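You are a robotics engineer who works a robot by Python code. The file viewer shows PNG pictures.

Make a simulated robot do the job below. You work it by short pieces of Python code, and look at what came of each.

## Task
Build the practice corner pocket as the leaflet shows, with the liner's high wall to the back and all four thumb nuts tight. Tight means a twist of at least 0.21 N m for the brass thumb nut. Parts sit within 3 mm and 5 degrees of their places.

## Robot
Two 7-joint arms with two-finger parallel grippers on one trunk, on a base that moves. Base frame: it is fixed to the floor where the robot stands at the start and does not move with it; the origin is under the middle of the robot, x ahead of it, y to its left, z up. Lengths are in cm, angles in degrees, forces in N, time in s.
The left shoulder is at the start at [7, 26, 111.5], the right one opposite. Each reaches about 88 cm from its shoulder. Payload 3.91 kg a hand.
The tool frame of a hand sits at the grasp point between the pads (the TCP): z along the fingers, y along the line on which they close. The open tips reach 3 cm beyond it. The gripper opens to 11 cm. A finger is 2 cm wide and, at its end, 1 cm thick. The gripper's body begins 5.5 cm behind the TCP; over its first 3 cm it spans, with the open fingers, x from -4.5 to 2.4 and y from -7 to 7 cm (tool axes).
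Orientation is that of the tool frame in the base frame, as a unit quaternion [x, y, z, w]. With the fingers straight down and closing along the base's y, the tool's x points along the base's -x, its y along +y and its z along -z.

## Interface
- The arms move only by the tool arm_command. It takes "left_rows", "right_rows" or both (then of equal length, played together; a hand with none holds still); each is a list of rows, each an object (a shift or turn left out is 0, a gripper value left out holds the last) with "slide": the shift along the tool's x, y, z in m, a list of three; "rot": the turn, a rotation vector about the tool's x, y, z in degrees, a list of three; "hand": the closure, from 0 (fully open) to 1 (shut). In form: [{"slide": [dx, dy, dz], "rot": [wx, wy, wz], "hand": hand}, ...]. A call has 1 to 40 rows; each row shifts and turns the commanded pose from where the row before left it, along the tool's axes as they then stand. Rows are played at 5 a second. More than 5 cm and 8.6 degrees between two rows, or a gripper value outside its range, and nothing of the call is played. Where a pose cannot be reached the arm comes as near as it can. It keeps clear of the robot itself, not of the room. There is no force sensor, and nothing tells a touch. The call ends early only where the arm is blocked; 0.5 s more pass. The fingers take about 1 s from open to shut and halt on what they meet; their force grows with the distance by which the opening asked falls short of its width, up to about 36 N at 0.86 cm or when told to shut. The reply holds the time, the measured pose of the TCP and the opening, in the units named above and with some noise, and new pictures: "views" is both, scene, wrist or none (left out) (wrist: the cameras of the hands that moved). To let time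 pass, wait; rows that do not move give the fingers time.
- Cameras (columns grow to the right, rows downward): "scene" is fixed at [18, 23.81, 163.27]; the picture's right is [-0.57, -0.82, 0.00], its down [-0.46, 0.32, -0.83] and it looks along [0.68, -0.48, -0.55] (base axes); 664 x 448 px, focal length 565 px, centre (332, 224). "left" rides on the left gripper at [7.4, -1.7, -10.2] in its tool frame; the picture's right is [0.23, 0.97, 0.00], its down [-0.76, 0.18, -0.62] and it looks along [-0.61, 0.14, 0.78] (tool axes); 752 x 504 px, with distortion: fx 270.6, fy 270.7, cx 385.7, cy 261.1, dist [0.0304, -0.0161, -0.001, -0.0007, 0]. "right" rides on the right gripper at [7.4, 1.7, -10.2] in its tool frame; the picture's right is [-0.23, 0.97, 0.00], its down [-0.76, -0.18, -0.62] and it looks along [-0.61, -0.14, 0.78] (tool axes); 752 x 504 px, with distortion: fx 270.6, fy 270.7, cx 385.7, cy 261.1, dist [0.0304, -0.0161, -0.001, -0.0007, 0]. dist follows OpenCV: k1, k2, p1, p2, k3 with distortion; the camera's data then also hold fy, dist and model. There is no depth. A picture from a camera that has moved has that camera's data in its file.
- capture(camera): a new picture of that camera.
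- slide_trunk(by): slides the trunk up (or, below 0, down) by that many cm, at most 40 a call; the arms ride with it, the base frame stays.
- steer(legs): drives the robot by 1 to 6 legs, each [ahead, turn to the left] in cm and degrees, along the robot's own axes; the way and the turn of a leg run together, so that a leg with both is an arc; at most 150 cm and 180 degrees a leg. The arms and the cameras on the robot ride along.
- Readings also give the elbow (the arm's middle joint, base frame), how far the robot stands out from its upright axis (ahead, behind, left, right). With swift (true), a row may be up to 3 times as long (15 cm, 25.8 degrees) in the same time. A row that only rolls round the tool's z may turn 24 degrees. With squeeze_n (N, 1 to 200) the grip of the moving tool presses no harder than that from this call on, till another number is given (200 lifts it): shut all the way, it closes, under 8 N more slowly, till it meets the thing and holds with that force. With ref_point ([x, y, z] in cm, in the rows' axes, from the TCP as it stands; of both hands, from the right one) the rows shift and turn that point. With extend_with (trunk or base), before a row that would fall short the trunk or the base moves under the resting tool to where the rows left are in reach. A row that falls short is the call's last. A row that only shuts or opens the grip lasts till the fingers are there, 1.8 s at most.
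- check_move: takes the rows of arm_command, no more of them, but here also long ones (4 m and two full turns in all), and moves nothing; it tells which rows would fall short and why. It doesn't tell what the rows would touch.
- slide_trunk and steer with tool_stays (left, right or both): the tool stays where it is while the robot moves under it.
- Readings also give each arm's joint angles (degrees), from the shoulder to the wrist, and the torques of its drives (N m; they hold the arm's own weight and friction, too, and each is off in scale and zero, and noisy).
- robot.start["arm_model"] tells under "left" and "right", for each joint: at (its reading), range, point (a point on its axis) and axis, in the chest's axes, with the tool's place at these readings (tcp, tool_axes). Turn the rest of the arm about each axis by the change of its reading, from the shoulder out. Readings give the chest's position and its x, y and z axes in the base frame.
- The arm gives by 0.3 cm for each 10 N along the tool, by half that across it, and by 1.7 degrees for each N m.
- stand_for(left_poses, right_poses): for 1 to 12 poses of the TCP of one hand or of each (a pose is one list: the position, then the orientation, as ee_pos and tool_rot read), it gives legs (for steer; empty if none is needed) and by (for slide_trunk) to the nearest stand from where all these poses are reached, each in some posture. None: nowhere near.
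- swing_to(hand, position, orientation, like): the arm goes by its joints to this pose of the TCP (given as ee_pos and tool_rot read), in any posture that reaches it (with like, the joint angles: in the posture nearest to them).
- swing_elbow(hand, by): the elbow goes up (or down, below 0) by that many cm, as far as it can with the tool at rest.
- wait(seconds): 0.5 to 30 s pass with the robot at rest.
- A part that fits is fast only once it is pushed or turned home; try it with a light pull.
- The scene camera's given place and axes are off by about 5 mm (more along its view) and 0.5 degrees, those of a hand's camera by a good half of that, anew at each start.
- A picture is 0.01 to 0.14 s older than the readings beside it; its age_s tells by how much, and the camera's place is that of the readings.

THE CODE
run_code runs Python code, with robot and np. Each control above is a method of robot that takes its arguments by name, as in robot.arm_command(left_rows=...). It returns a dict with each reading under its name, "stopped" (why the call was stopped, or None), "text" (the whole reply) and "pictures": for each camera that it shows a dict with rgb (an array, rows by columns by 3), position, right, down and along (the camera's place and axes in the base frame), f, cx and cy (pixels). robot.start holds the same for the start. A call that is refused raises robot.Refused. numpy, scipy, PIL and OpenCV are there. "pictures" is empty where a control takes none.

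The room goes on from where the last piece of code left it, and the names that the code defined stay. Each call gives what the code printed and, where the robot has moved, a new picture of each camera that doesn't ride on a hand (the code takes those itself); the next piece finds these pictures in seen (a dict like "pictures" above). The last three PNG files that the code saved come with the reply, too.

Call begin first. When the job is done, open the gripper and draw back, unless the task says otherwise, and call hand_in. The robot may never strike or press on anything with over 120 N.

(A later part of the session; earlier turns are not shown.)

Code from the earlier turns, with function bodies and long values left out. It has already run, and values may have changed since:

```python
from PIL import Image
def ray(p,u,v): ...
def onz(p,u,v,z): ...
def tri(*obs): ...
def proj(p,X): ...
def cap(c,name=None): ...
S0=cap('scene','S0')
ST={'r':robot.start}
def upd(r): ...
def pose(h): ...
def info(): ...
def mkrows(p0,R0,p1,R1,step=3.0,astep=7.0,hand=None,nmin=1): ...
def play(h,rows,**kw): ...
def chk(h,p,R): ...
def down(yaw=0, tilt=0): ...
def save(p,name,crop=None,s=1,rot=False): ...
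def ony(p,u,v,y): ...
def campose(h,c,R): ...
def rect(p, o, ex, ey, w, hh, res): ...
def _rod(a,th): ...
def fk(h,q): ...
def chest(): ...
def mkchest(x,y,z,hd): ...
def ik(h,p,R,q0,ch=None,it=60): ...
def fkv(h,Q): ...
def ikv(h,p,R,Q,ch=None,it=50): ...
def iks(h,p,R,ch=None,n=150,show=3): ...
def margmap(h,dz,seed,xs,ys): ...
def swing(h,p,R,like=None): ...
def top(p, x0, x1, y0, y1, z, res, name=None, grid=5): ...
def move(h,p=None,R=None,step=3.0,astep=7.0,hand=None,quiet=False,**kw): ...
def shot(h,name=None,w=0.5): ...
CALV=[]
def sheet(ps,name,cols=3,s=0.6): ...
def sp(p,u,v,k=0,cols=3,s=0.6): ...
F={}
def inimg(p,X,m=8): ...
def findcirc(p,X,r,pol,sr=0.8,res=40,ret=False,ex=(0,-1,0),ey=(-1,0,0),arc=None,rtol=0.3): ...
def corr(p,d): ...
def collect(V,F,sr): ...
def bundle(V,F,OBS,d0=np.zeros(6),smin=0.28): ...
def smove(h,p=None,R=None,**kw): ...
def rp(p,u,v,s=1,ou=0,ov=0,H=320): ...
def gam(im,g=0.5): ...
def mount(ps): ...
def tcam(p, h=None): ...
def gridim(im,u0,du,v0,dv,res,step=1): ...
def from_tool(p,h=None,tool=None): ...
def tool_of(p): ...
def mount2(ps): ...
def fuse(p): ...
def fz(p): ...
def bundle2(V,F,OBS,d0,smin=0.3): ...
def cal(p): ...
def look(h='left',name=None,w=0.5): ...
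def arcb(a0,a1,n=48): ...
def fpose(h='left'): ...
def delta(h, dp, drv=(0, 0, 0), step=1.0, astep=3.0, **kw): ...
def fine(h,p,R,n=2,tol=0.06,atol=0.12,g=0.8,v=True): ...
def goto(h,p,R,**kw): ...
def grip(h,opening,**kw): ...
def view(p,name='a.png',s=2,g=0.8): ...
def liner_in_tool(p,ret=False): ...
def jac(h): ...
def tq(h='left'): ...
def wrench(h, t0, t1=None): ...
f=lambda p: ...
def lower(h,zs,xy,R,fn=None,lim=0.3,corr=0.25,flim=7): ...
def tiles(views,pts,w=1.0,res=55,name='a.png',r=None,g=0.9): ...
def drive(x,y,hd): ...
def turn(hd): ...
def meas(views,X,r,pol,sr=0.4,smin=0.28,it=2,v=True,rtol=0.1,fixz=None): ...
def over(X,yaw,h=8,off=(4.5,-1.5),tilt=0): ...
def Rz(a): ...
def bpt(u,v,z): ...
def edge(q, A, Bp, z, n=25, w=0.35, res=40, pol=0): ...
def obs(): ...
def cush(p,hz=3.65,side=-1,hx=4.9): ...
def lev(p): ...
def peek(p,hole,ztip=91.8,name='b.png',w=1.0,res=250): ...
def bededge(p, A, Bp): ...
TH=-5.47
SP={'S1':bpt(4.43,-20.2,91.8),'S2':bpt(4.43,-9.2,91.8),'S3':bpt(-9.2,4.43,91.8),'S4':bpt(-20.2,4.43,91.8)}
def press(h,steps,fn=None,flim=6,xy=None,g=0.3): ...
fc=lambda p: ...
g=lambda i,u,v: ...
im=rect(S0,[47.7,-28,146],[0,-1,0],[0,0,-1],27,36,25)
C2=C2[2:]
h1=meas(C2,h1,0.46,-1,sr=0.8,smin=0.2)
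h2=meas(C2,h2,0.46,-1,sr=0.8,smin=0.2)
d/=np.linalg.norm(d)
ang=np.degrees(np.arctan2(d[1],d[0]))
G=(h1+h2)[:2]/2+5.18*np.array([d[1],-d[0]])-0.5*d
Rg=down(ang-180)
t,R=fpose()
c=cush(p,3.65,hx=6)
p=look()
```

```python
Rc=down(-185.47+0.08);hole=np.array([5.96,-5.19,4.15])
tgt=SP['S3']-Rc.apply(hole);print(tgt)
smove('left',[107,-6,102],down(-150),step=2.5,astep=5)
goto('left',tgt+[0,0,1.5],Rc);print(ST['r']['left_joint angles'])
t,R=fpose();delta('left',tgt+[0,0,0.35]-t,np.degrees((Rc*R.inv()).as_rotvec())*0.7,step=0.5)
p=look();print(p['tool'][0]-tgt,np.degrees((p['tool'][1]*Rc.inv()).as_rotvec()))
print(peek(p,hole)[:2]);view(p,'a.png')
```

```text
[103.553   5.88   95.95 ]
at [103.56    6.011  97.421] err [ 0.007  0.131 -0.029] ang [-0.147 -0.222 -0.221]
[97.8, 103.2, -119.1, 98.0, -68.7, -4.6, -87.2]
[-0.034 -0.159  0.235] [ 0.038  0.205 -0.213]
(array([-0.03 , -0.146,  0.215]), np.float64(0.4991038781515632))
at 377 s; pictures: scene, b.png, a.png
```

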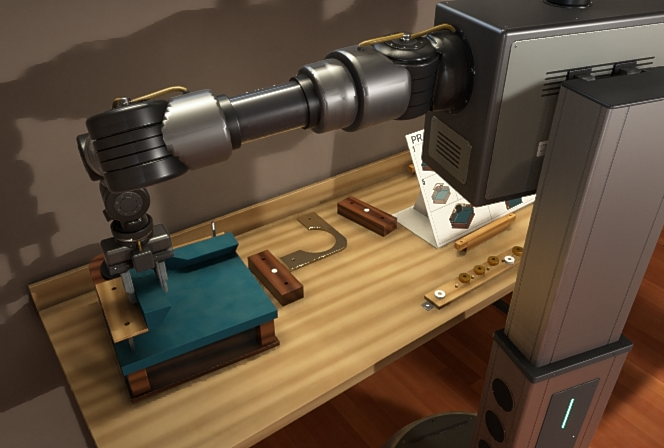

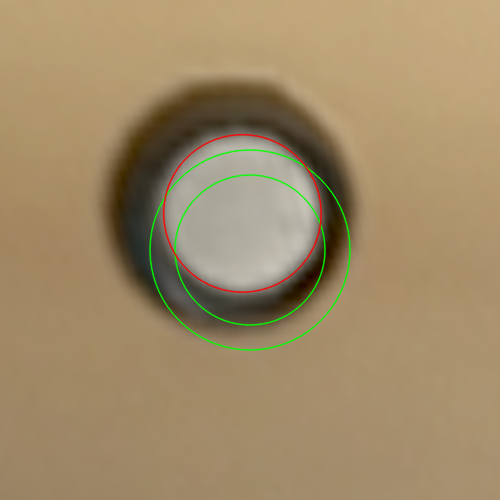

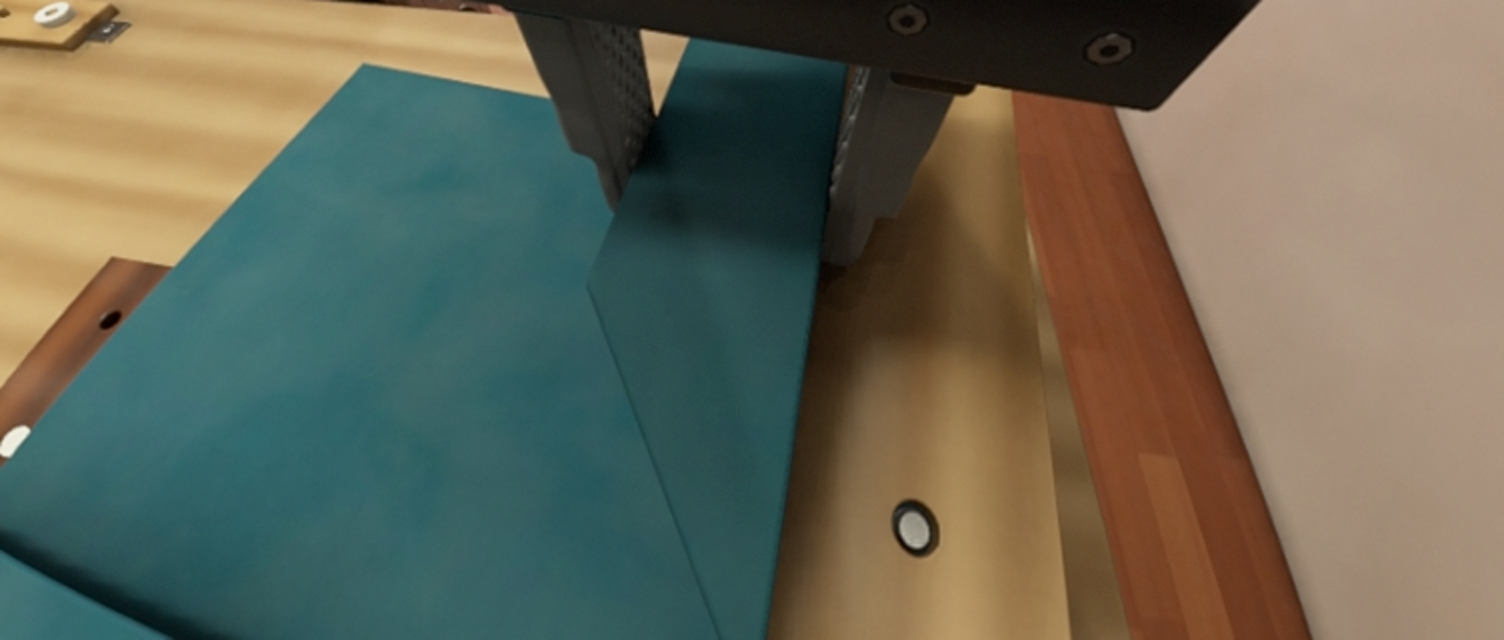

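```python
M=lev(p)[2]
delta('left',M@[-0.02,-0.11,0],[0,0,0.12]);p=look();t0=tq();print(p['tool'][0]-tgt,np.degrees((p['tool'][1]*Rc.inv()).as_rotvec()),peek(p,hole,name=None)[:2])
ims=[]
for i in range(5):
    delta('left',[0,0,-0.17]);p=look(w=0);w=wrench('left',t0)
    d=peek(p,hole)[0];ims.append(np.array(Image.open('b.png')))
    print(p['tool'][0]-tgt,np.degrees((p['tool'][1]*Rc.inv()).as_rotvec()).round(2),'W',w.round(1),d[:2],cush(p,3.65,hx=6)[0])
    if w[2]<-6: break
sheet(ims,'b.png',5,0.5)
```

```text
[-0.03  -0.06   0.371] [0.011 0.208 0.354] (array([ 0.026, -0.05 ,  0.349]), np.float64(0.4364501837019028))
[0.003 0.033 0.193] [-0.08  0.22  0.33] W [-0.5 -0.4 -1.6  0.1 -0.2  0. ] [ 0.004 -0.025] [ 5.957 -5.165  3.65 ]
[ 0.034  0.021 -0.151] [-0.05  0.27  0.34] W [ 0.2  2.  -0.4 -0.3 -0.1 -0. ] [0.003 0.028] [ 5.947 -5.171  3.65 ]
[ 0.013 -0.086 -0.276] [-0.03  0.23  0.44] W [-0.7 -1.1 -1.4  0.3 -0.3 -0. ] [ 0.032 -0.04 ] [ 5.945 -5.179  3.65 ]
[-0.007 -0.064 -0.422] [-0.01  0.22  0.32] W [ 1.2  1.6 -3.1 -0.4  0.3  0. ] [-0.002 -0.01 ] [ 5.951 -5.171  3.65 ]
[ 0.02   0.051 -0.62 ] [-0.08  0.3   0.3 ] W [-1.4 -0.2 -0.9  0.2 -0.5  0. ] [-0.01   0.008] [ 5.947 -5.168  3.65 ]
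at 381 s; pictures: scene, b.png
```

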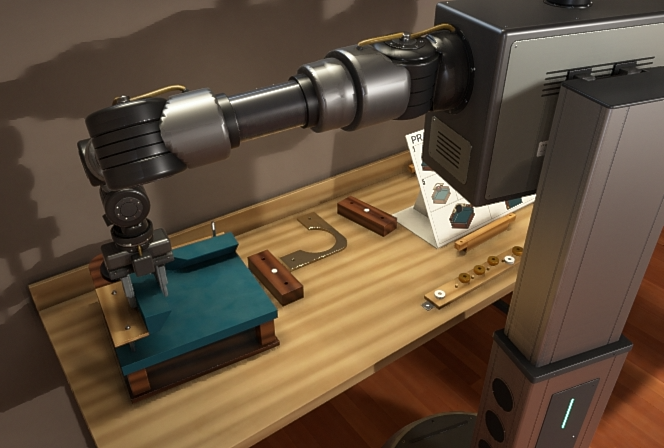

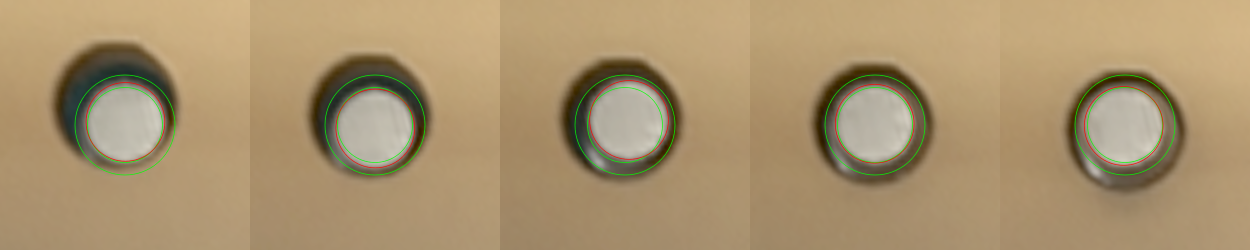

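```python
fc=lambda p:np.round([cush(p,3.65,hx=6)[3][0][1],cush(p,3.65,hx=6)[3][1]],2)
p=press('left',[.4,.5,.7,1,1,1,.3,.2,.2,.2],fc);view(p,'a.png')
```

```text
[103.61    5.848  95.008] lag 0.08 W [ 1.9  2.1  0.3 -0.4  0.6  0.1] [-8.06  0.18]
[103.564   5.881  94.529] lag 0.1 W [-1.5  1.8  1.3 -0.5 -0.3 -0.1] [-8.06  0.18]
[103.464   5.821  94.267] lag 0.54 W [-1.1  1.5 -8.2 -1.   0.4 -0.1] [-8.06  0.21]
contact
at 383 s; pictures: scene, a.png
```

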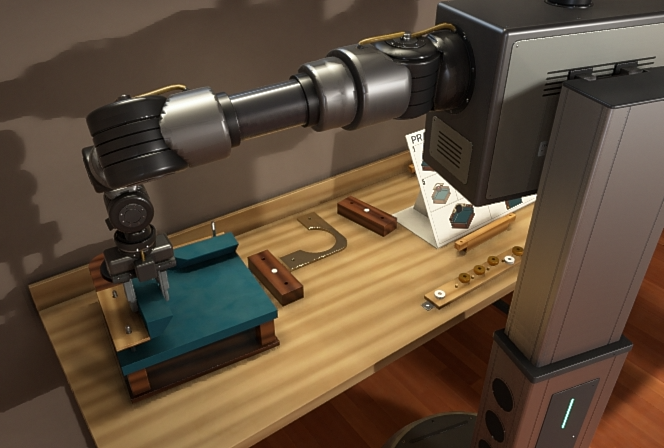

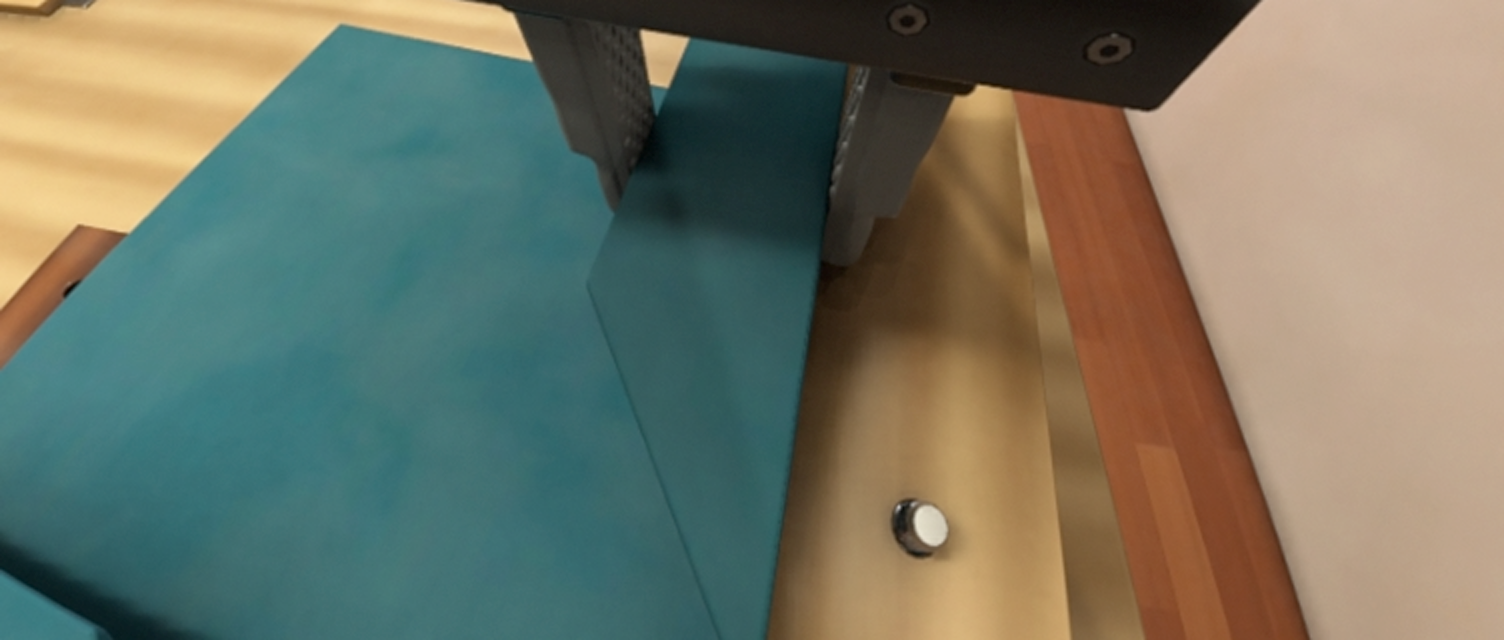

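```python
delta('left',[0,0,0.7]);p=look();print(p['tool'][0],peek(p,hole,name=None)[:2])
delta('left',Rz(TH).apply([-0.1,0,0]));p=look();print(p['tool'][0],peek(p,hole,name=None)[:2])
p=press('left',[.2,.2,.2,.2,.2],lambda p:(fc(p),peek(p,hole,name=None)[0][:2]))
```

```text
[103.42    5.896  94.506] (array([ 0.06 ,  0.037, -1.479]), np.float64(0.3670764571126083))
[103.404   5.91   94.508] (array([ 0.069,  0.04 , -1.476]), np.float64(0.37941052462513547))
[103.444   5.914  94.408] lag 0.1 W [ 1.6  0.3 -3.1 -0.4  0.4 -0.1] (array([-8.06,  0.16]), array([0.047, 0.016]))
[103.54    5.904  94.34 ] lag 0.23 W [ 0.9 -0.  -4.  -0.1 -0.  -0. ] (array([-8.06,  0.19]), array([0.045, 0.025]))
[103.492   5.84   94.316] lag 0.41 W [  4.4  -0.6 -10.6  -0.1   0.7  -0. ] (array([-8.06,  0.13]), array([0.042, 0.018]))
contact
at 386 s; pictures: scene
```

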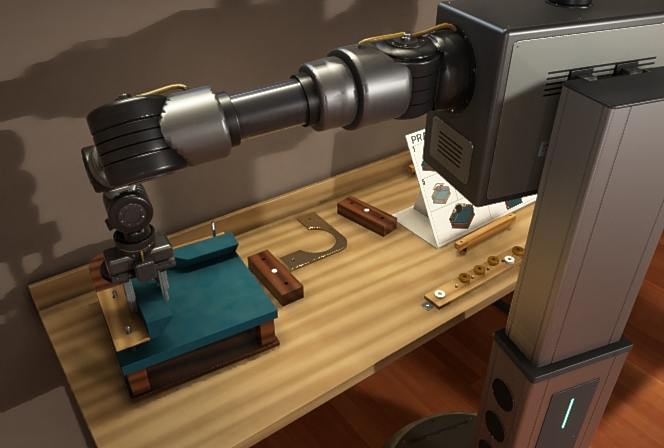

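```python
def tilt(p,R): return np.degrees((p['tool'][1]*R.inv()).as_rotvec()).round(2)
p=look();print('loaded',p['tool'][0],tilt(p,Rc),tq())
S=cap('scene');save(S,'a.png',(80,250,190,370),8)
delta('left',[0,0,0.7]);p=look();print('free',p['tool'][0],tilt(p,Rc),tq(),peek(p,hole)[:2])
print(fk('left',ST['r']['left_joint angles'])[3]@chest()[1].T)
```

```text
loaded [103.498   5.839  94.315] [ 0.46 -0.66  0.24] [ 2.08 -1.49  6.04 -0.61  0.19 -0.23  0.  ]
free [103.426   5.915  94.633] [-0.16  0.12 -0.07] [ 2.32  0.23  7.03 -1.22 -0.14 -0.92  0.14] (array([ 0.056,  0.026, -1.343]), np.float64(0.38092497422762084))
[[-0.242 -0.97  -0.   ]
 [-0.078  0.019  0.997]
 [-0.062 -0.998  0.014]
 [-0.495  0.018 -0.869]
 [-0.146 -0.987  0.063]
 [-0.989  0.146  0.002]
 [ 0.002  0.003  1.   ]]
at 388 s; pictures: scene, a.png, b.png
```

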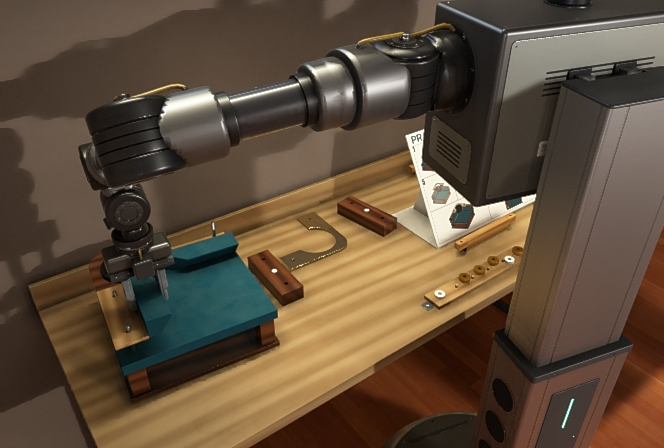

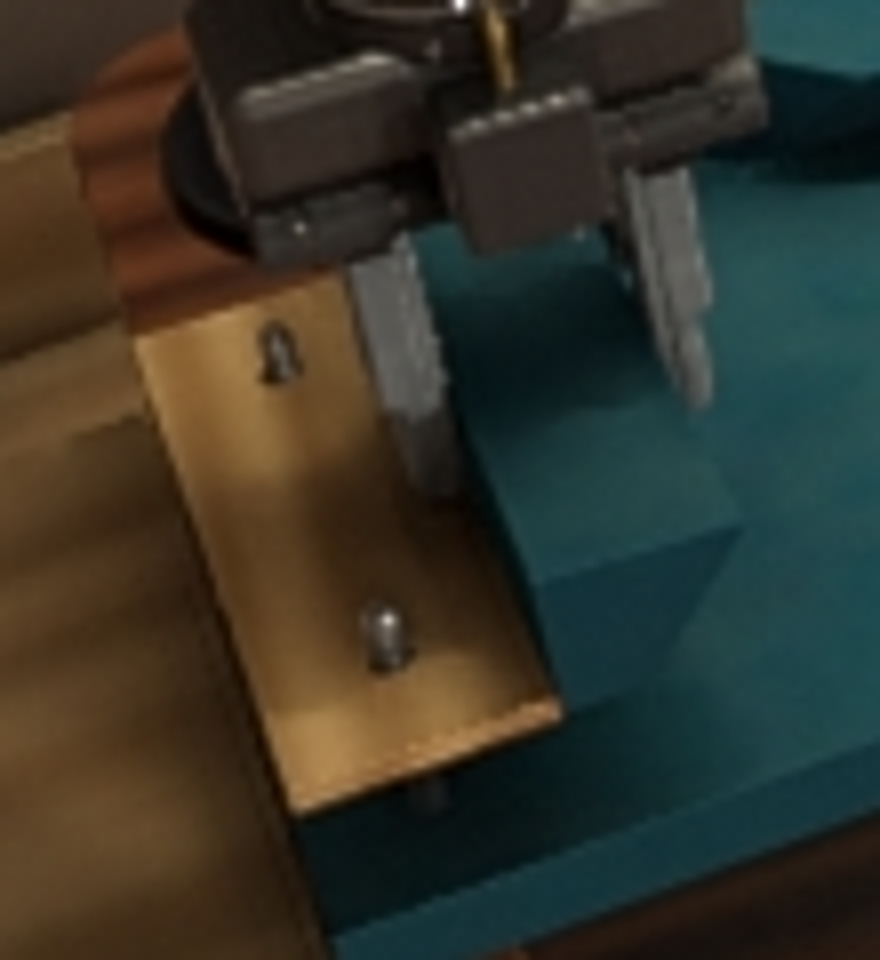

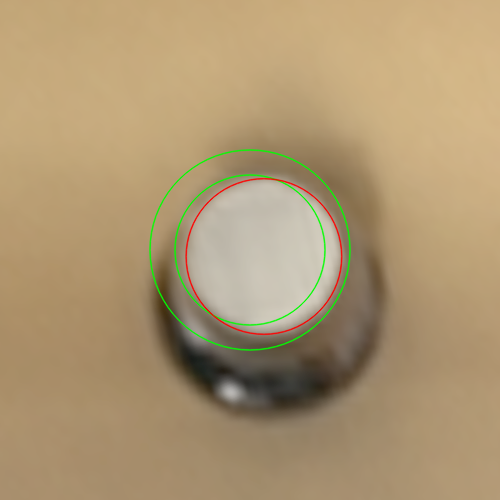

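```python
def center(hole,R,n=4,tol=0.03,g=0.8):
    for i in range(n+1):
        p=look(w=0);d,s,M=peek(p,hole,name=None);ea=np.degrees((R*p['tool'][1].inv()).as_rotvec())
        if i==n or (np.abs(d[:2]).max()<tol and abs(ea[2])<0.25): break
        delta('left',M@[d[0]*g,d[1]*g,0],[0,0,ea[2]*0.6 if abs(ea[2])>0.2 else 0])
    return p,d[:2]
t0=None
for i in range(6):
    p,d=center(hole,Rc)
    if t0 is None: t0=tq();zc=p['tool'][0][2]
    print('c',p['tool'][0],tilt(p,Rc),d,wrench('left',t0).round(1))
    delta('left',[0,0,-0.15]);zc-=0.15;p=look(w=0);w=wrench('left',t0)
    print('  ',p['tool'][0],round(p['tool'][0][2]-zc,2),tilt(p,Rc),peek(p,hole,name=None)[0][:2],w.round(1))
    if w[2]<-7: break
```

```text
c [103.537   5.938  94.612] [-0.13  0.21  0.04] [0.025 0.027] [0. 0. 0. 0. 0. 0.]
   [103.467   5.935  94.503] 0.04 [-0.1   0.18  0.16] [0.019 0.019] [-2.8  0.2  1.1 -0.5 -0.5 -0.2]
c [103.467   5.935  94.503] [-0.1   0.18  0.16] [0.019 0.019] [-2.8  0.2  1.1 -0.5 -0.5 -0.2]
   [103.492   5.961  94.356] 0.04 [0.01 0.21 0.25] [0.037 0.039] [-2.8 -1.5 -0.3 -0.1 -0.6 -0.1]
c [103.55    5.881  94.161] [-0.06  0.17 -0.14] [-0.015 -0.039] [-4.  -1.8  3.3 -0.5 -0.8 -0.2]
   [103.557   5.895  94.16 ] -0.0 [-0.    0.16 -0.12] [-0.013 -0.028] [-0.4 -1.1  0.2 -0.7  0.1 -0.3]
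c [103.557   5.895  94.16 ] [-0.    0.16 -0.12] [-0.013 -0.03 ] [-0.4 -1.1  0.2 -0.7  0.1 -0.3]
   [103.459   5.921  94.008] -0.0 [-0.1   0.18 -0.11] [0.043 0.032] [-1.8  0.   0.4 -0.5 -0.2 -0.3]
c [103.547   5.763  93.971] [-0.01  0.17 -0.12] [-0.049 -0.061] [-4.6 -3.3  3.9 -0.1 -0.9 -0.2]
   [103.465   5.972  93.816] -0.05 [-0.09  0.21 -0.1 ] [0.038 0.013] [-1.2 -1.   1.  -0.6 -0.1 -0.3]
c [103.511   5.924  93.731] [-0.12  0.2  -0.09] [0.022 0.021] [-1.4 -0.7  0.5 -0.5 -0.2 -0.2]
   [103.544   5.919  93.587] -0.12 [-0.13  0.21 -0.11] [0.021 0.034] [-1.5 -0.8  0.7 -0.5 -0.2 -0.2]
at 396 s; pictures: scene
```

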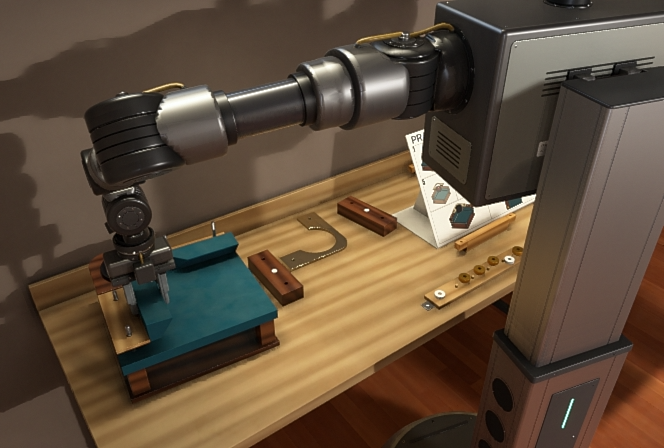

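```python
p=press('left',[.6,.8,.8,.6,.3,.2,.2,.2,.15],fc);view(p,'a.png')
```

```text
[103.422   5.889  92.997] lag 0.01 W [-1.5 -0.8  0.6 -0.1 -0.4  0.1] [-8.06  0.16]
[103.467   5.904  92.16 ] lag -0.03 W [-1.2  0.   0.3 -0.3 -0.3  0. ] [-8.06  0.16]
[103.544   5.865  91.476] lag 0.09 W [-3.  -0.1  1.6 -0.2 -0.8  0. ] [-8.06  0.17]
[103.659   5.915  90.95 ] lag 0.16 W [-1.5  1.6  1.1 -0.4 -0.3  0.1] [-8.06  0.18]
[103.564   5.901  90.7  ] lag 0.21 W [-3.6  1.6  1.8 -0.4 -1.  -0. ] [-8.06  0.2 ]
[103.63    5.939  90.366] lag 0.08 W [-4.   0.8  1.5 -0.2 -1.3 -0. ] [-8.06  0.18]
[103.581   5.993  90.198] lag 0.11 W [-0.8  3.  -1.2 -0.7 -0.4  0. ] [-8.06  0.19]
[103.543   5.849  90.145] lag 0.26 W [-8.2  0.9  2.2 -0.6 -2.3 -0.1] [-8.07  0.24]
[103.531   5.851  90.142] lag 0.4 W [-4.9  0.  -6.4 -0.5 -1.1  0.1] [-8.07  0.24]
contact
at 402 s; pictures: scene, a.png
```

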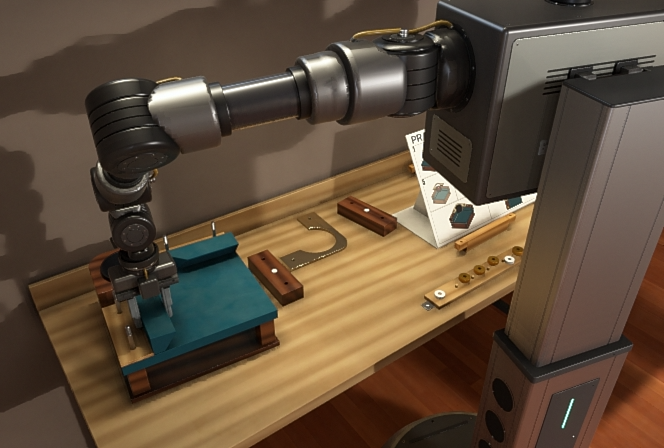

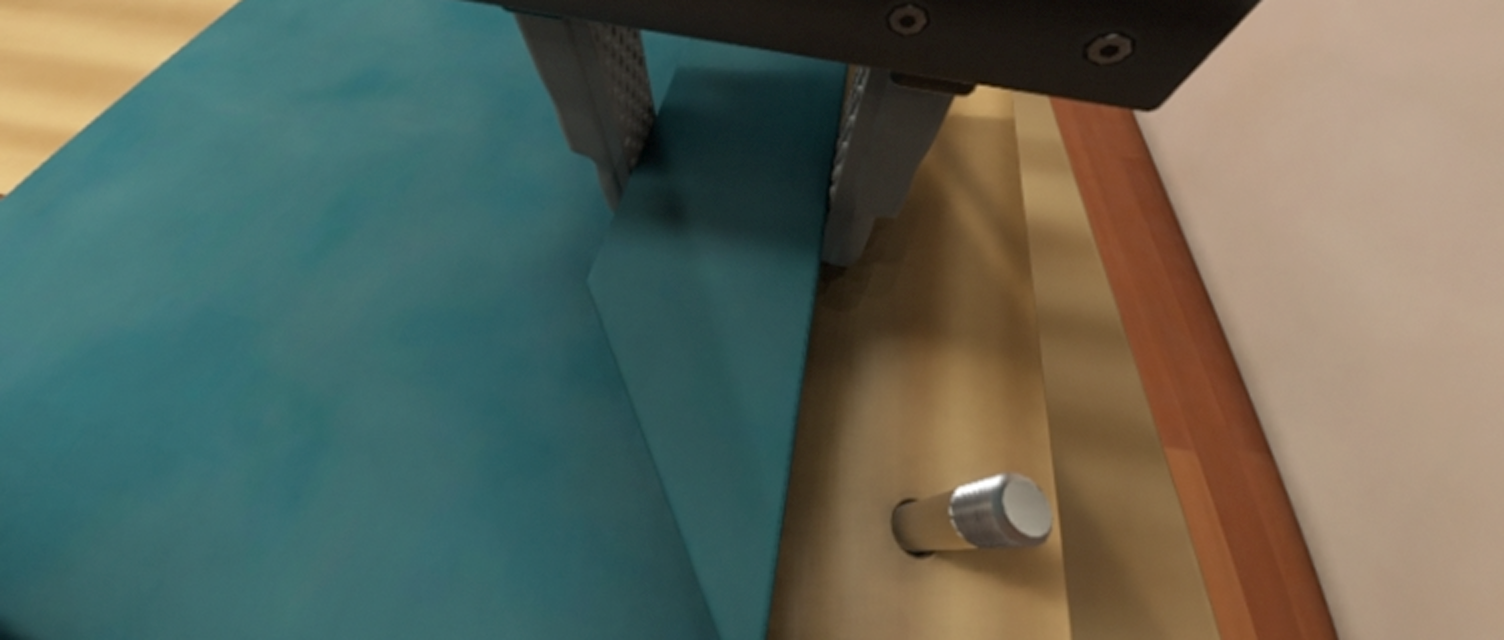

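```python
delta('left',[0,0,0.3]);grip('left',6.5);delta('left',[0,0,10],step=2)
p=look();view(p,'a.png')
grip('left',8.0)
smove('left',[110,-24,101],down(-180));
RA=[]
for p_,yaw,tl in [([110,-27,92],-180,0),([112,-28,90],-120,0)]:
    smove('left',p_,down(yaw,tl));RA.append(look())
hA1=meas(RA+[cal(v) for v in CALV],F['hA1'],0.45,-1,fixz=79.5,smin=0.3,v=False);hA2=meas(RA+[cal(v) for v in CALV],F['hA2'],0.45,-1,fixz=79.5,smin=0.3,v=False);print(hA1,hA2)
print(meas(RA,F['hA1'],0.45,-1,fixz=79.5),meas(RA,F['hA2'],0.45,-1,fixz=79.5))
sheet([gridim(top(v,101,122,-30,-20,79.5,40,grid=0),-20,-1,122,-1,40,1) for v in RA],'b.png',2,1.0)
```

```text
opening 6.47
opening 7.95
[117.168 -25.206  79.5  ] [106.182 -25.096  79.5  ]
[117.113 -25.315  79.5  ] n 1 res [0.] r 0.47
[106.159 -25.152  79.5  ] n 2 res [0.02 0.02] r 0.428
[117.113 -25.315  79.5  ] [106.159 -25.152  79.5  ]
at 415 s; pictures: scene, a.png, b.png
```

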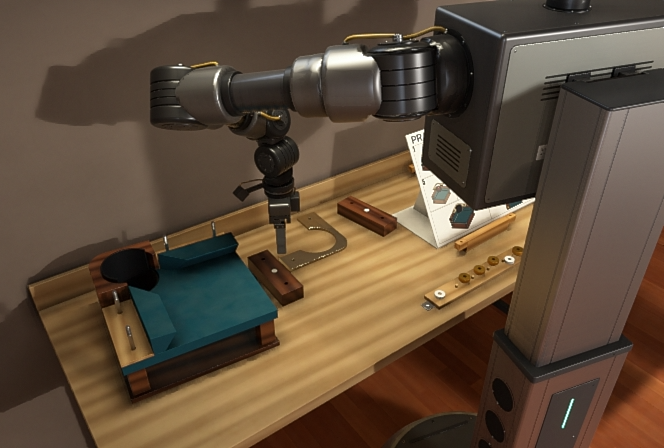

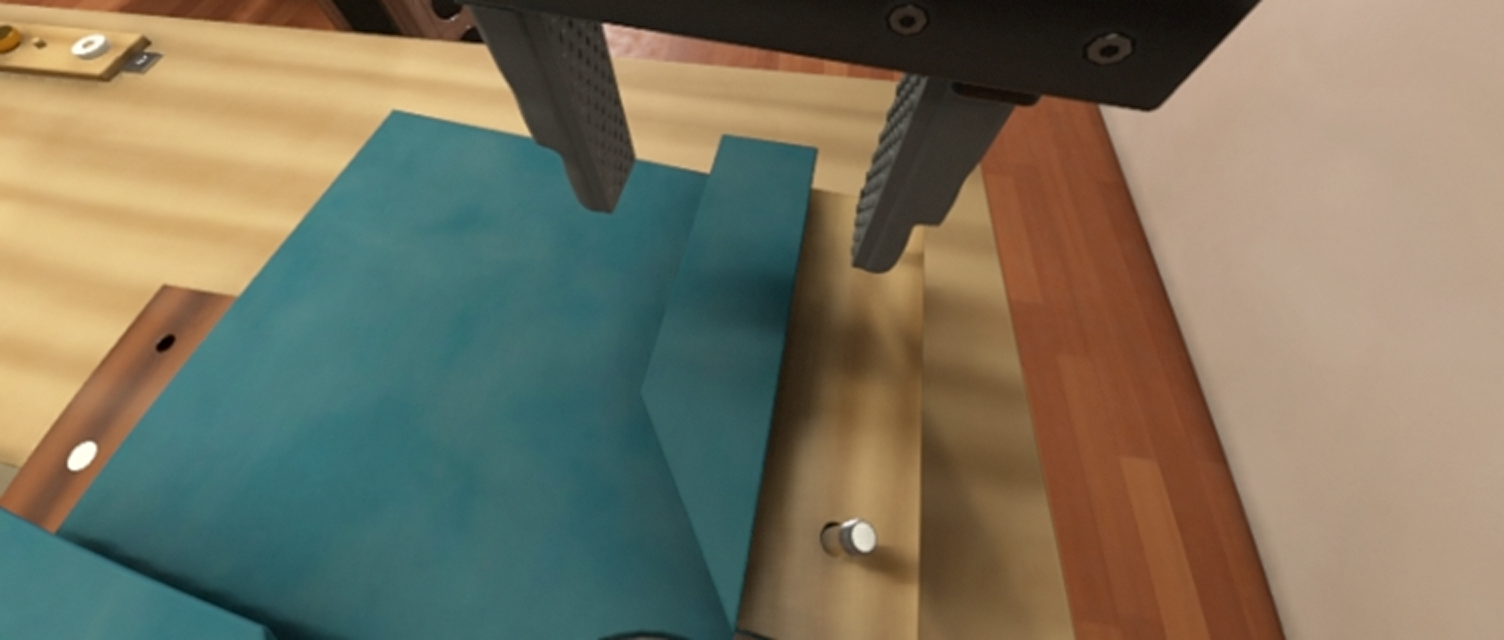

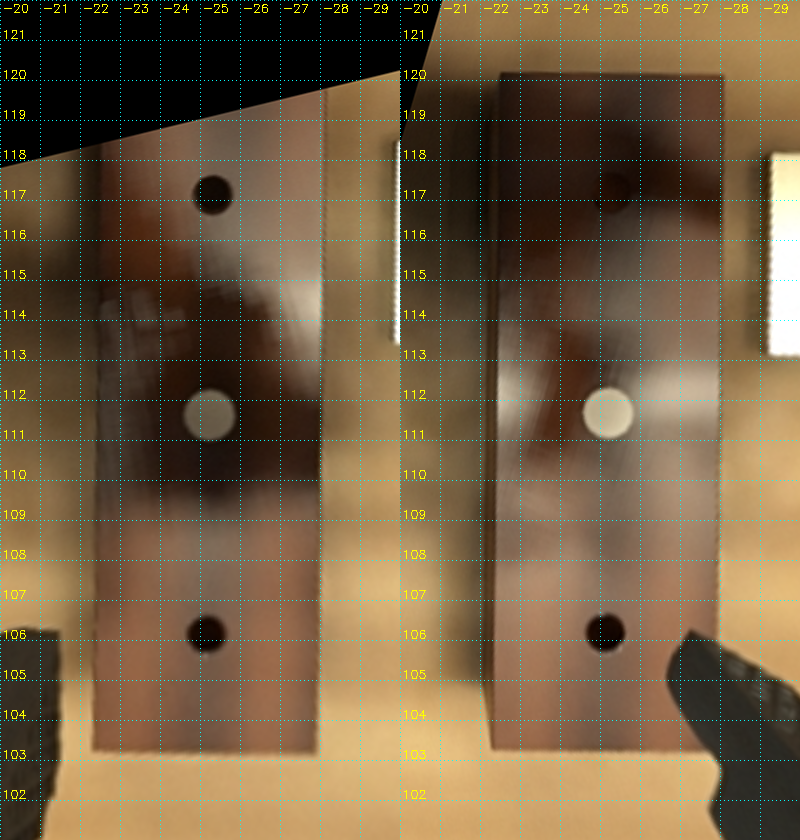

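```python
grip('left',7.2)
Rg=down(-180.75);G=np.array([111.66,-25.2])-0.5*Rg.apply([1,0,0])[:2]
goto('left',[*G,85],Rg)
t,R=fpose();delta('left',np.array([*G,81.65])-t,np.degrees((Rg*R.inv()).as_rotvec())*0.5,step=1.0)
def rail(p,z,dx=0.5):
    q=tcam(p);D,r,s=findcirc(q,[dx,0,z],0.67,1,sr=0.5,rtol=0.1)
    a=findcirc(q,D+[5.5,0,0],0.45,-1,sr=0.2,rtol=0.1);b=findcirc(q,D-[5.5,0,0],0.45,-1,sr=0.2,rtol=0.1)
    e1=edge(q,[2,2.8+D[1]],[7,2.8+D[1]],z,w=0.3);e2=edge(q,[2,-2.8+D[1]],[6.5,-2.8+D[1]],z,w=0.3)
    print('dot',D[:2],round(r,3),'near',a[0][:2],round(a[2],2),'far',b[0][:2],round(b[2],2),'edges',np.round([e1[0][1],e1[1],e2[0][1],e2[1]],2))
    return D,a[0],b[0]
p=look();print(p['tool'][0],tilt(p,Rg));rz=p['tool'][0][2]-79.5;rail(p,rz);view(p,'a.png')
```

```text
opening 7.17
at [111.141 -25.301  85.032] err [-0.019 -0.108  0.032] ang [ 0.004 -0.282  0.153]
[111.099 -25.121  81.677] [-0.08  0.38  0.15]
dot [0.607 0.007] 0.641 near [6.124 0.031] 0.68 far [-4.838 -0.01 ] 0.52 edges [ 2.8  -0.27 -2.79  0.5 ]
at 421 s; pictures: scene, a.png
```

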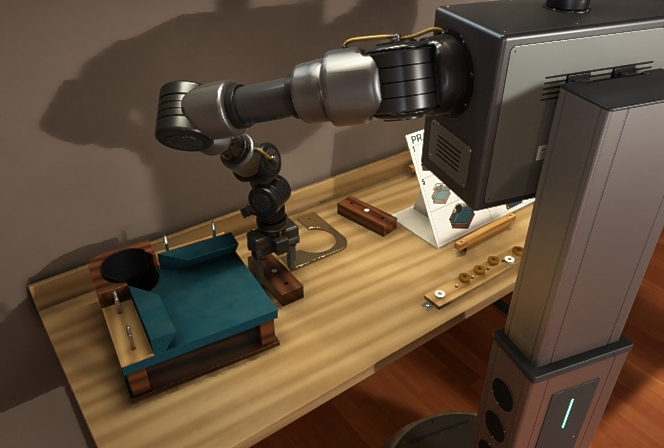

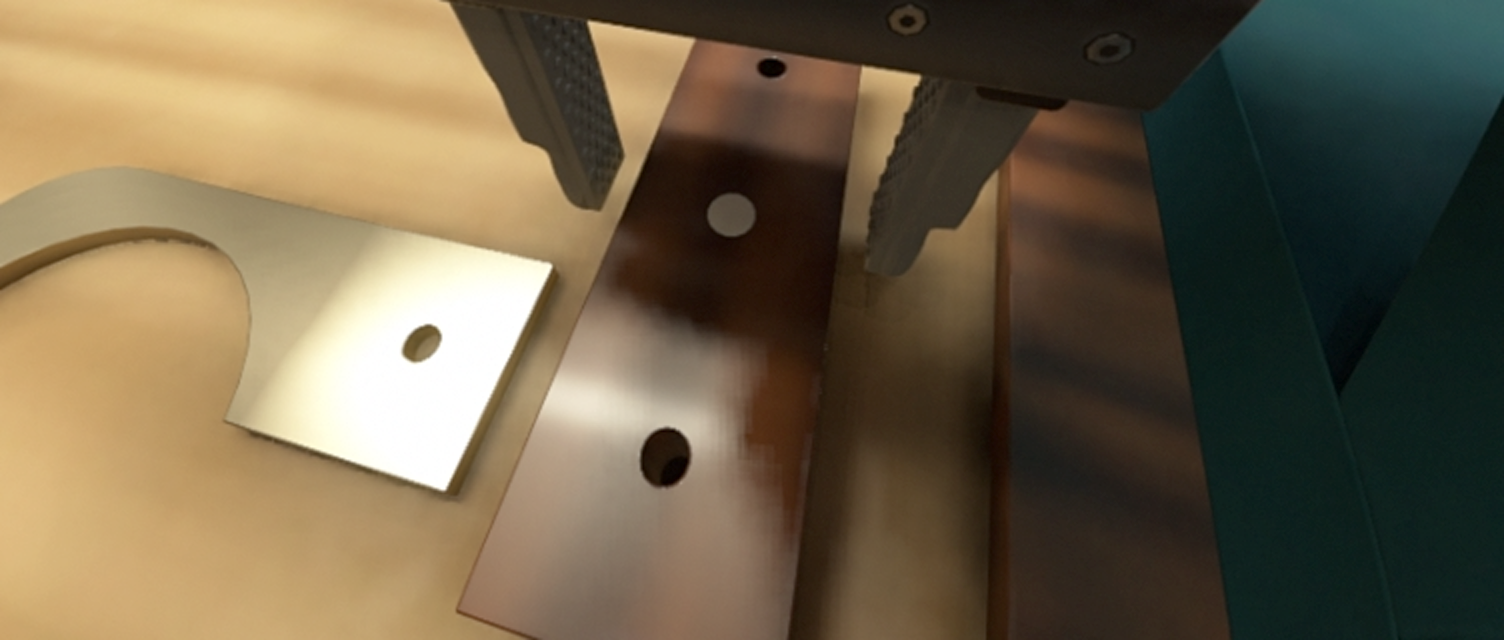

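```python
grip('left',5.9);grip('left',4.0)
p=look();pg=p;print(p['tool'][0],tilt(p,Rg));rail(p,rz)
delta('left',[0,0,1.5],step=0.5);p=look();rail(p,rz)
delta('left',[0,0,8],step=2);p=look();rail(p,rz);view(p,'a.png')
```

```text
opening 5.88
opening 5.58
[111.117 -25.111  81.657] [-0.09  0.48  0.14]
dot [0.568 0.051] 0.639 near [6.102 0.06 ] 0.69 far [-4.889  0.044] 0.51 edges [ 2.85 -0.37 -2.76  0.35]
dot [0.568 0.051] 0.639 near [6.103 0.063] 0.67 far [-4.884  0.043] 0.52 edges [ 2.85 -0.23 -2.75  0.63]
dot [0.568 0.051] 0.639 near [6.117 0.041] 0.51 far [-4.886  0.044] 0.54 edges [ 2.87  0.14 -2.78 -0.77]
at 427 s; pictures: scene, a.png
```

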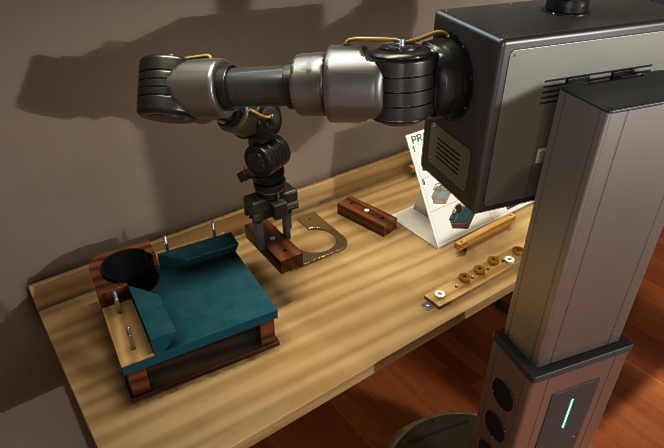

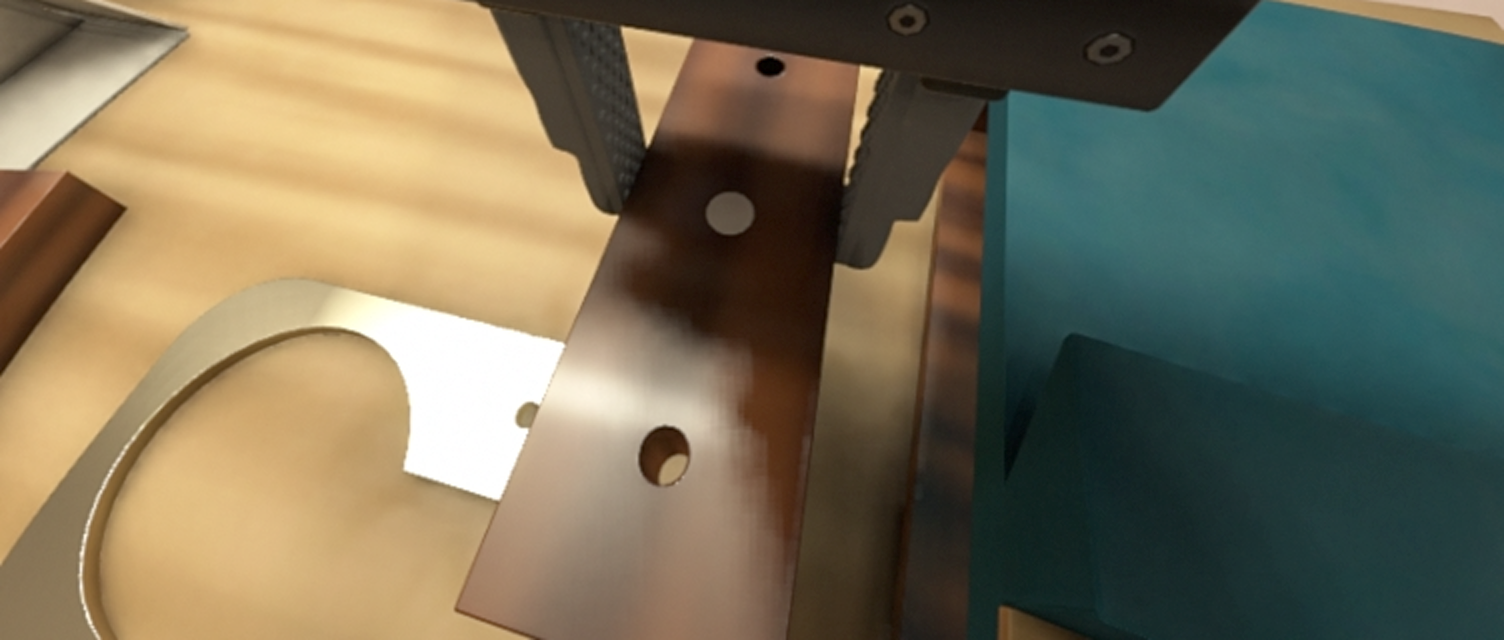

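```python
def plan(pg,a,b,thick,Sa,Sb):
    # a,b: hole tops in the base frame at grasp; returns TCP pose with the holes' bottoms at the stud tips, and hole a (bottom) in tool frame
    t,R=pg['tool'];ang=np.degrees(np.arctan2(*(Sa-Sb)[1::-1])-np.arctan2(*(a-b)[1::-1]));Q=Rz(ang)
    m=(a+b)/2-[0,0,thick]
    return (Sa+Sb)/2+Q.apply(t-m),Q*R,R.inv().apply(a-[0,0,thick]-t)
a=findcirc(pg,F['hA1']*[1,1,0]+[0,0,79.5],0.45,-1,sr=0.3,rtol=0.1)[0];b=findcirc(pg,F['hA2']*[1,1,0]+[0,0,79.5],0.45,-1,sr=0.3,rtol=0.1)[0];print(a,b,np.linalg.norm(a-b))
tgt,Rc,hole=plan(pg,a,b,3.5,SP['S3'],SP['S4']);print(tgt,Rc.as_euler('xyz',True),hole)
smove('left',[110,-22,102],Rg,step=2.5)
smove('left',tgt+[0,0,4],Rc,step=2.5)
goto('left',tgt+[0,0,1.2],Rc)
t,R=fpose();delta('left',tgt+[0,0,0.3]-t,np.degrees((Rc*R.inv()).as_rotvec())*0.6,step=0.5)
p=look();print(p['tool'][0]-tgt,tilt(p,Rc));rail(p,rz)
print(peek(p,hole)[:2]);view(p,'a.png')
```

```text
[117.206 -25.232  79.5  ] [106.193 -25.109  79.5  ] 11.013529587938482
[103.925  11.12   97.457] [179.908   0.476  -5.439] [6.136 0.048 5.606]
at [103.85   11.1    98.695] err [-0.075 -0.02   0.039] ang [ 0.072  0.007 -0.05 ]
[-0.018  0.08   0.248] [ 0.04  0.11 -0.05]
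dot [0.573 0.051] 0.649 near [6.113 0.057] 0.69 far [-4.881  0.05 ] 0.5 edges [ 2.86  0.15 -2.75  0.62]
(array([-0.131,  0.212,  0.236]), np.float64(0.3582569093472464))
at 435 s; pictures: scene, b.png, a.png
```

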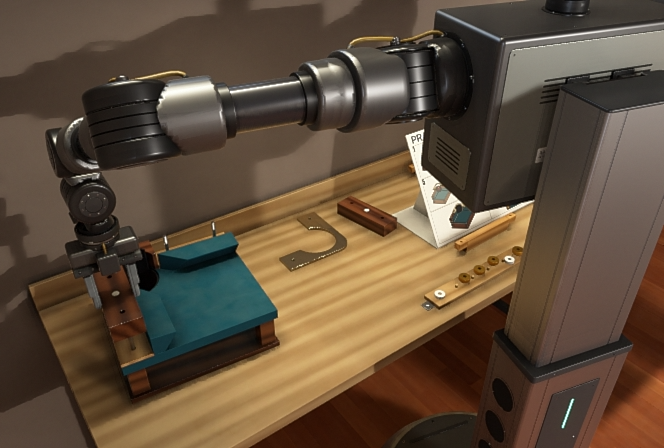

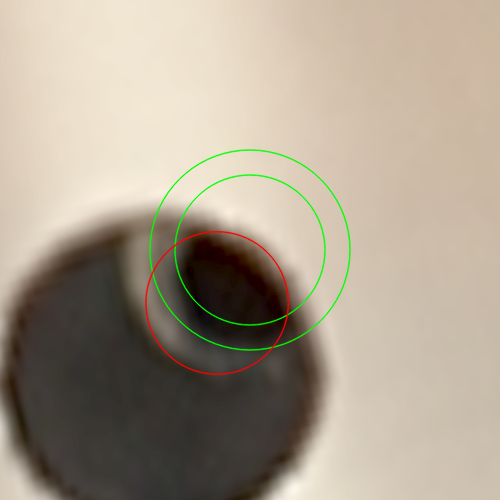

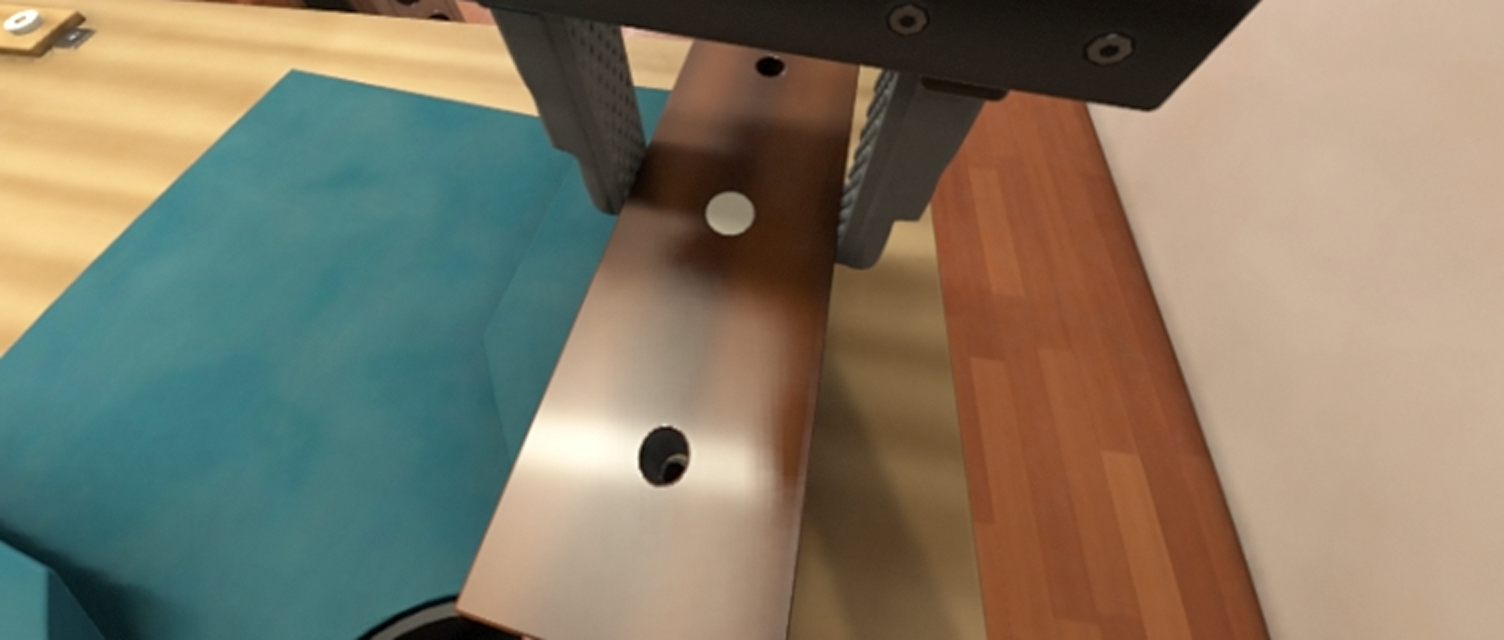

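```python
def fr(p):
    q=tcam(p);D=findcirc(q,[0.57,0.05,rz],0.67,1,sr=0.4,rtol=0.1)[0];b=findcirc(q,D-[5.45,0,0],0.45,-1,sr=0.4,rtol=0.1)[0]
    return tilt(p,Rc),D[:2].round(2),b[:2].round(2)
p=press('left',[.2,.2,.2,.3,.4,.3,.15,.15,.15,.15,.2],fr,xy=tgt[:2]);print(p['tool'][0]-tgt,peek(p,hole)[:2])
```

```text
[103.907  11.194  97.699] lag 0.19 W [ 0.9  1.4 -3.9 -0.2  0.1 -0.1] (array([ 0.04,  0.11, -0.05]), array([0.57, 0.05]), array([-4.88,  0.05]))
[103.801  11.184  97.365] lag 0.06 W [-2.3 -1.1  0.2  0.1 -0.7 -0. ] (array([ 0.08,  0.14, -0.08]), array([0.57, 0.05]), array([-4.88,  0.06]))
[103.878  11.137  97.314] lag 0.21 W [-0.5 -0.6  0.1  0.  -0.2 -0. ] (array([ 0.06,  0.13, -0.04]), array([0.57, 0.05]), array([-4.88,  0.06]))
[104.035  11.16   96.901] lag 0.1 W [-1.5 -0.4 -0.3  0.1 -0.5 -0.1] (array([ 0.09,  0.15, -0.07]), array([0.57, 0.05]), array([-4.88,  0.05]))
[104.021  11.117  96.431] lag 0.03 W [ 1.2  1.6 -0.3 -0.3  0.4 -0. ] (array([ 0.09,  0.15, -0.04]), array([0.57, 0.05]), array([-4.88,  0.05]))
[103.919  11.187  96.133] lag 0.03 W [-0.7  0.7 -1.3 -0.3 -0.3 -0. ] (array([ 0.08,  0.12, -0.1 ]), array([0.57, 0.05]), array([-4.88,  0.06]))
[104.006  11.235  96.056] lag 0.1 W [-1.2 -0.1 -1.8  0.1 -0.5 -0.1] (array([ 0.04,  0.14, -0.06]), array([0.57, 0.05]), array([-4.88,  0.06]))
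[103.948  11.054  96.035] lag 0.23 W [-0.8 -0.7  1.2  0.  -0.3 -0. ] (array([ 0.04,  0.21, -0.09]), array([0.57, 0.05]), array([-4.88,  0.06]))
[104.047  11.112  95.95 ] lag 0.3 W [-0.9 -0.6  0.5 -0.1 -0.5 -0.1] (array([ 0.06,  0.08, -0.08]), array([0.57, 0.05]), array([-4.87,  0.06]))
[103.771  11.105  95.751] lag 0.25 W [ 1.2  2.2 -3.8 -0.4  0.8 -0. ] (array([-0.04, -0.65, -0.06]), array([0.57, 0.05]), array([-4.87,  0.05]))
[103.868  11.166  95.676] lag 0.37 W [ 0.7  0.8 -6.7 -0.1  0.1  0. ] (array([-0.03, -0.7 , -0.15]), array([0.56, 0.05]), array([-4.84,  0.05]))
contact
[-0.056  0.046 -1.781] (array([-0.056,  0.051, -1.706]), np.float64(0.43802600661760194))
at 441 s; pictures: scene, b.png
```

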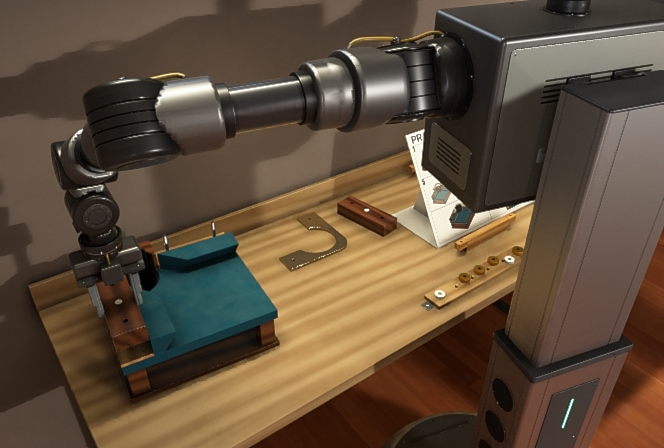

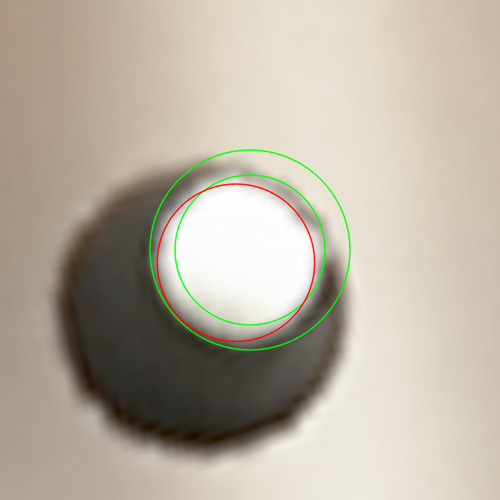

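```python
def creep(hole,Rc,zend,step=0.15,fn=None,nmax=14,flim=6):
    t0=None
    for i in range(nmax):
        p,d=center(hole,Rc)
        if t0 is None: t0=tq();zc=p['tool'][0][2]
        delta('left',[0,0,-step]);zc-=step;p=look(w=0);w=wrench('left',t0)
        print(d.round(2),p['tool'][0],'lag',round(p['tool'][0][2]-zc,2),peek(p,hole,name=None)[0][:2].round(2),w.round(1),fn(p) if fn else tilt(p,Rc))
        if w[2]<-flim or p['tool'][0][2]-zc>0.4: print('contact');return False
        if p['tool'][0][2]<zend: return True
delta('left',[0,0,0.6]);p=look();print(p['tool'][0]-tgt,tilt(p,Rc))
print(creep(hole,Rc,tgt[2]-2.15,fn=fr))
```

```text
[ 0.042  0.03  -1.412] [ 0.08  0.08 -0.08]
[-0.01  0.03] [103.969  11.145  96.   ] lag 0.11 [-0.06  0.02] [-0.5 -0.8  1.2  0.2  0.  -0. ] (array([ 0.06,  0.16, -0.03]), array([0.56, 0.06]), array([-4.83,  0.05]))
[0.06 0.07] [103.795  11.138  95.581] lag -0.16 [0.05 0.07] [-3.8 -2.6  1.   0.3 -0.9  0.1] (array([ 0.17,  0.09, -0.05]), array([0.56, 0.05]), array([-4.82,  0.05]))
[ 0.01 -0.03] [103.893  11.022  95.527] lag -0.07 [-0.02  0.02] [-0.4 -0.7 -0.1 -0.1 -0.   0.1] (array([ 0.15,  0.1 , -0.09]), array([0.56, 0.06]), array([-4.82,  0.05]))
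[-0.02  0.02] [103.885  10.985  95.422] lag -0.02 [-0.02 -0.01] [-0.1 -0.3  0.5 -0.2  0.2 -0. ] (array([ 0.15,  0.06, -0.06]), array([0.56, 0.05]), array([-4.82,  0.05]))
[-0.02 -0.01] [103.84   11.076  95.218] lag -0.08 [-0.01 -0.03] [-1.3 -1.4 -0.2  0.1 -0.3  0.1] (array([ 0.12,  0.  , -0.07]), array([0.56, 0.05]), array([-4.82,  0.05]))
True
at 449 s; pictures: scene
```

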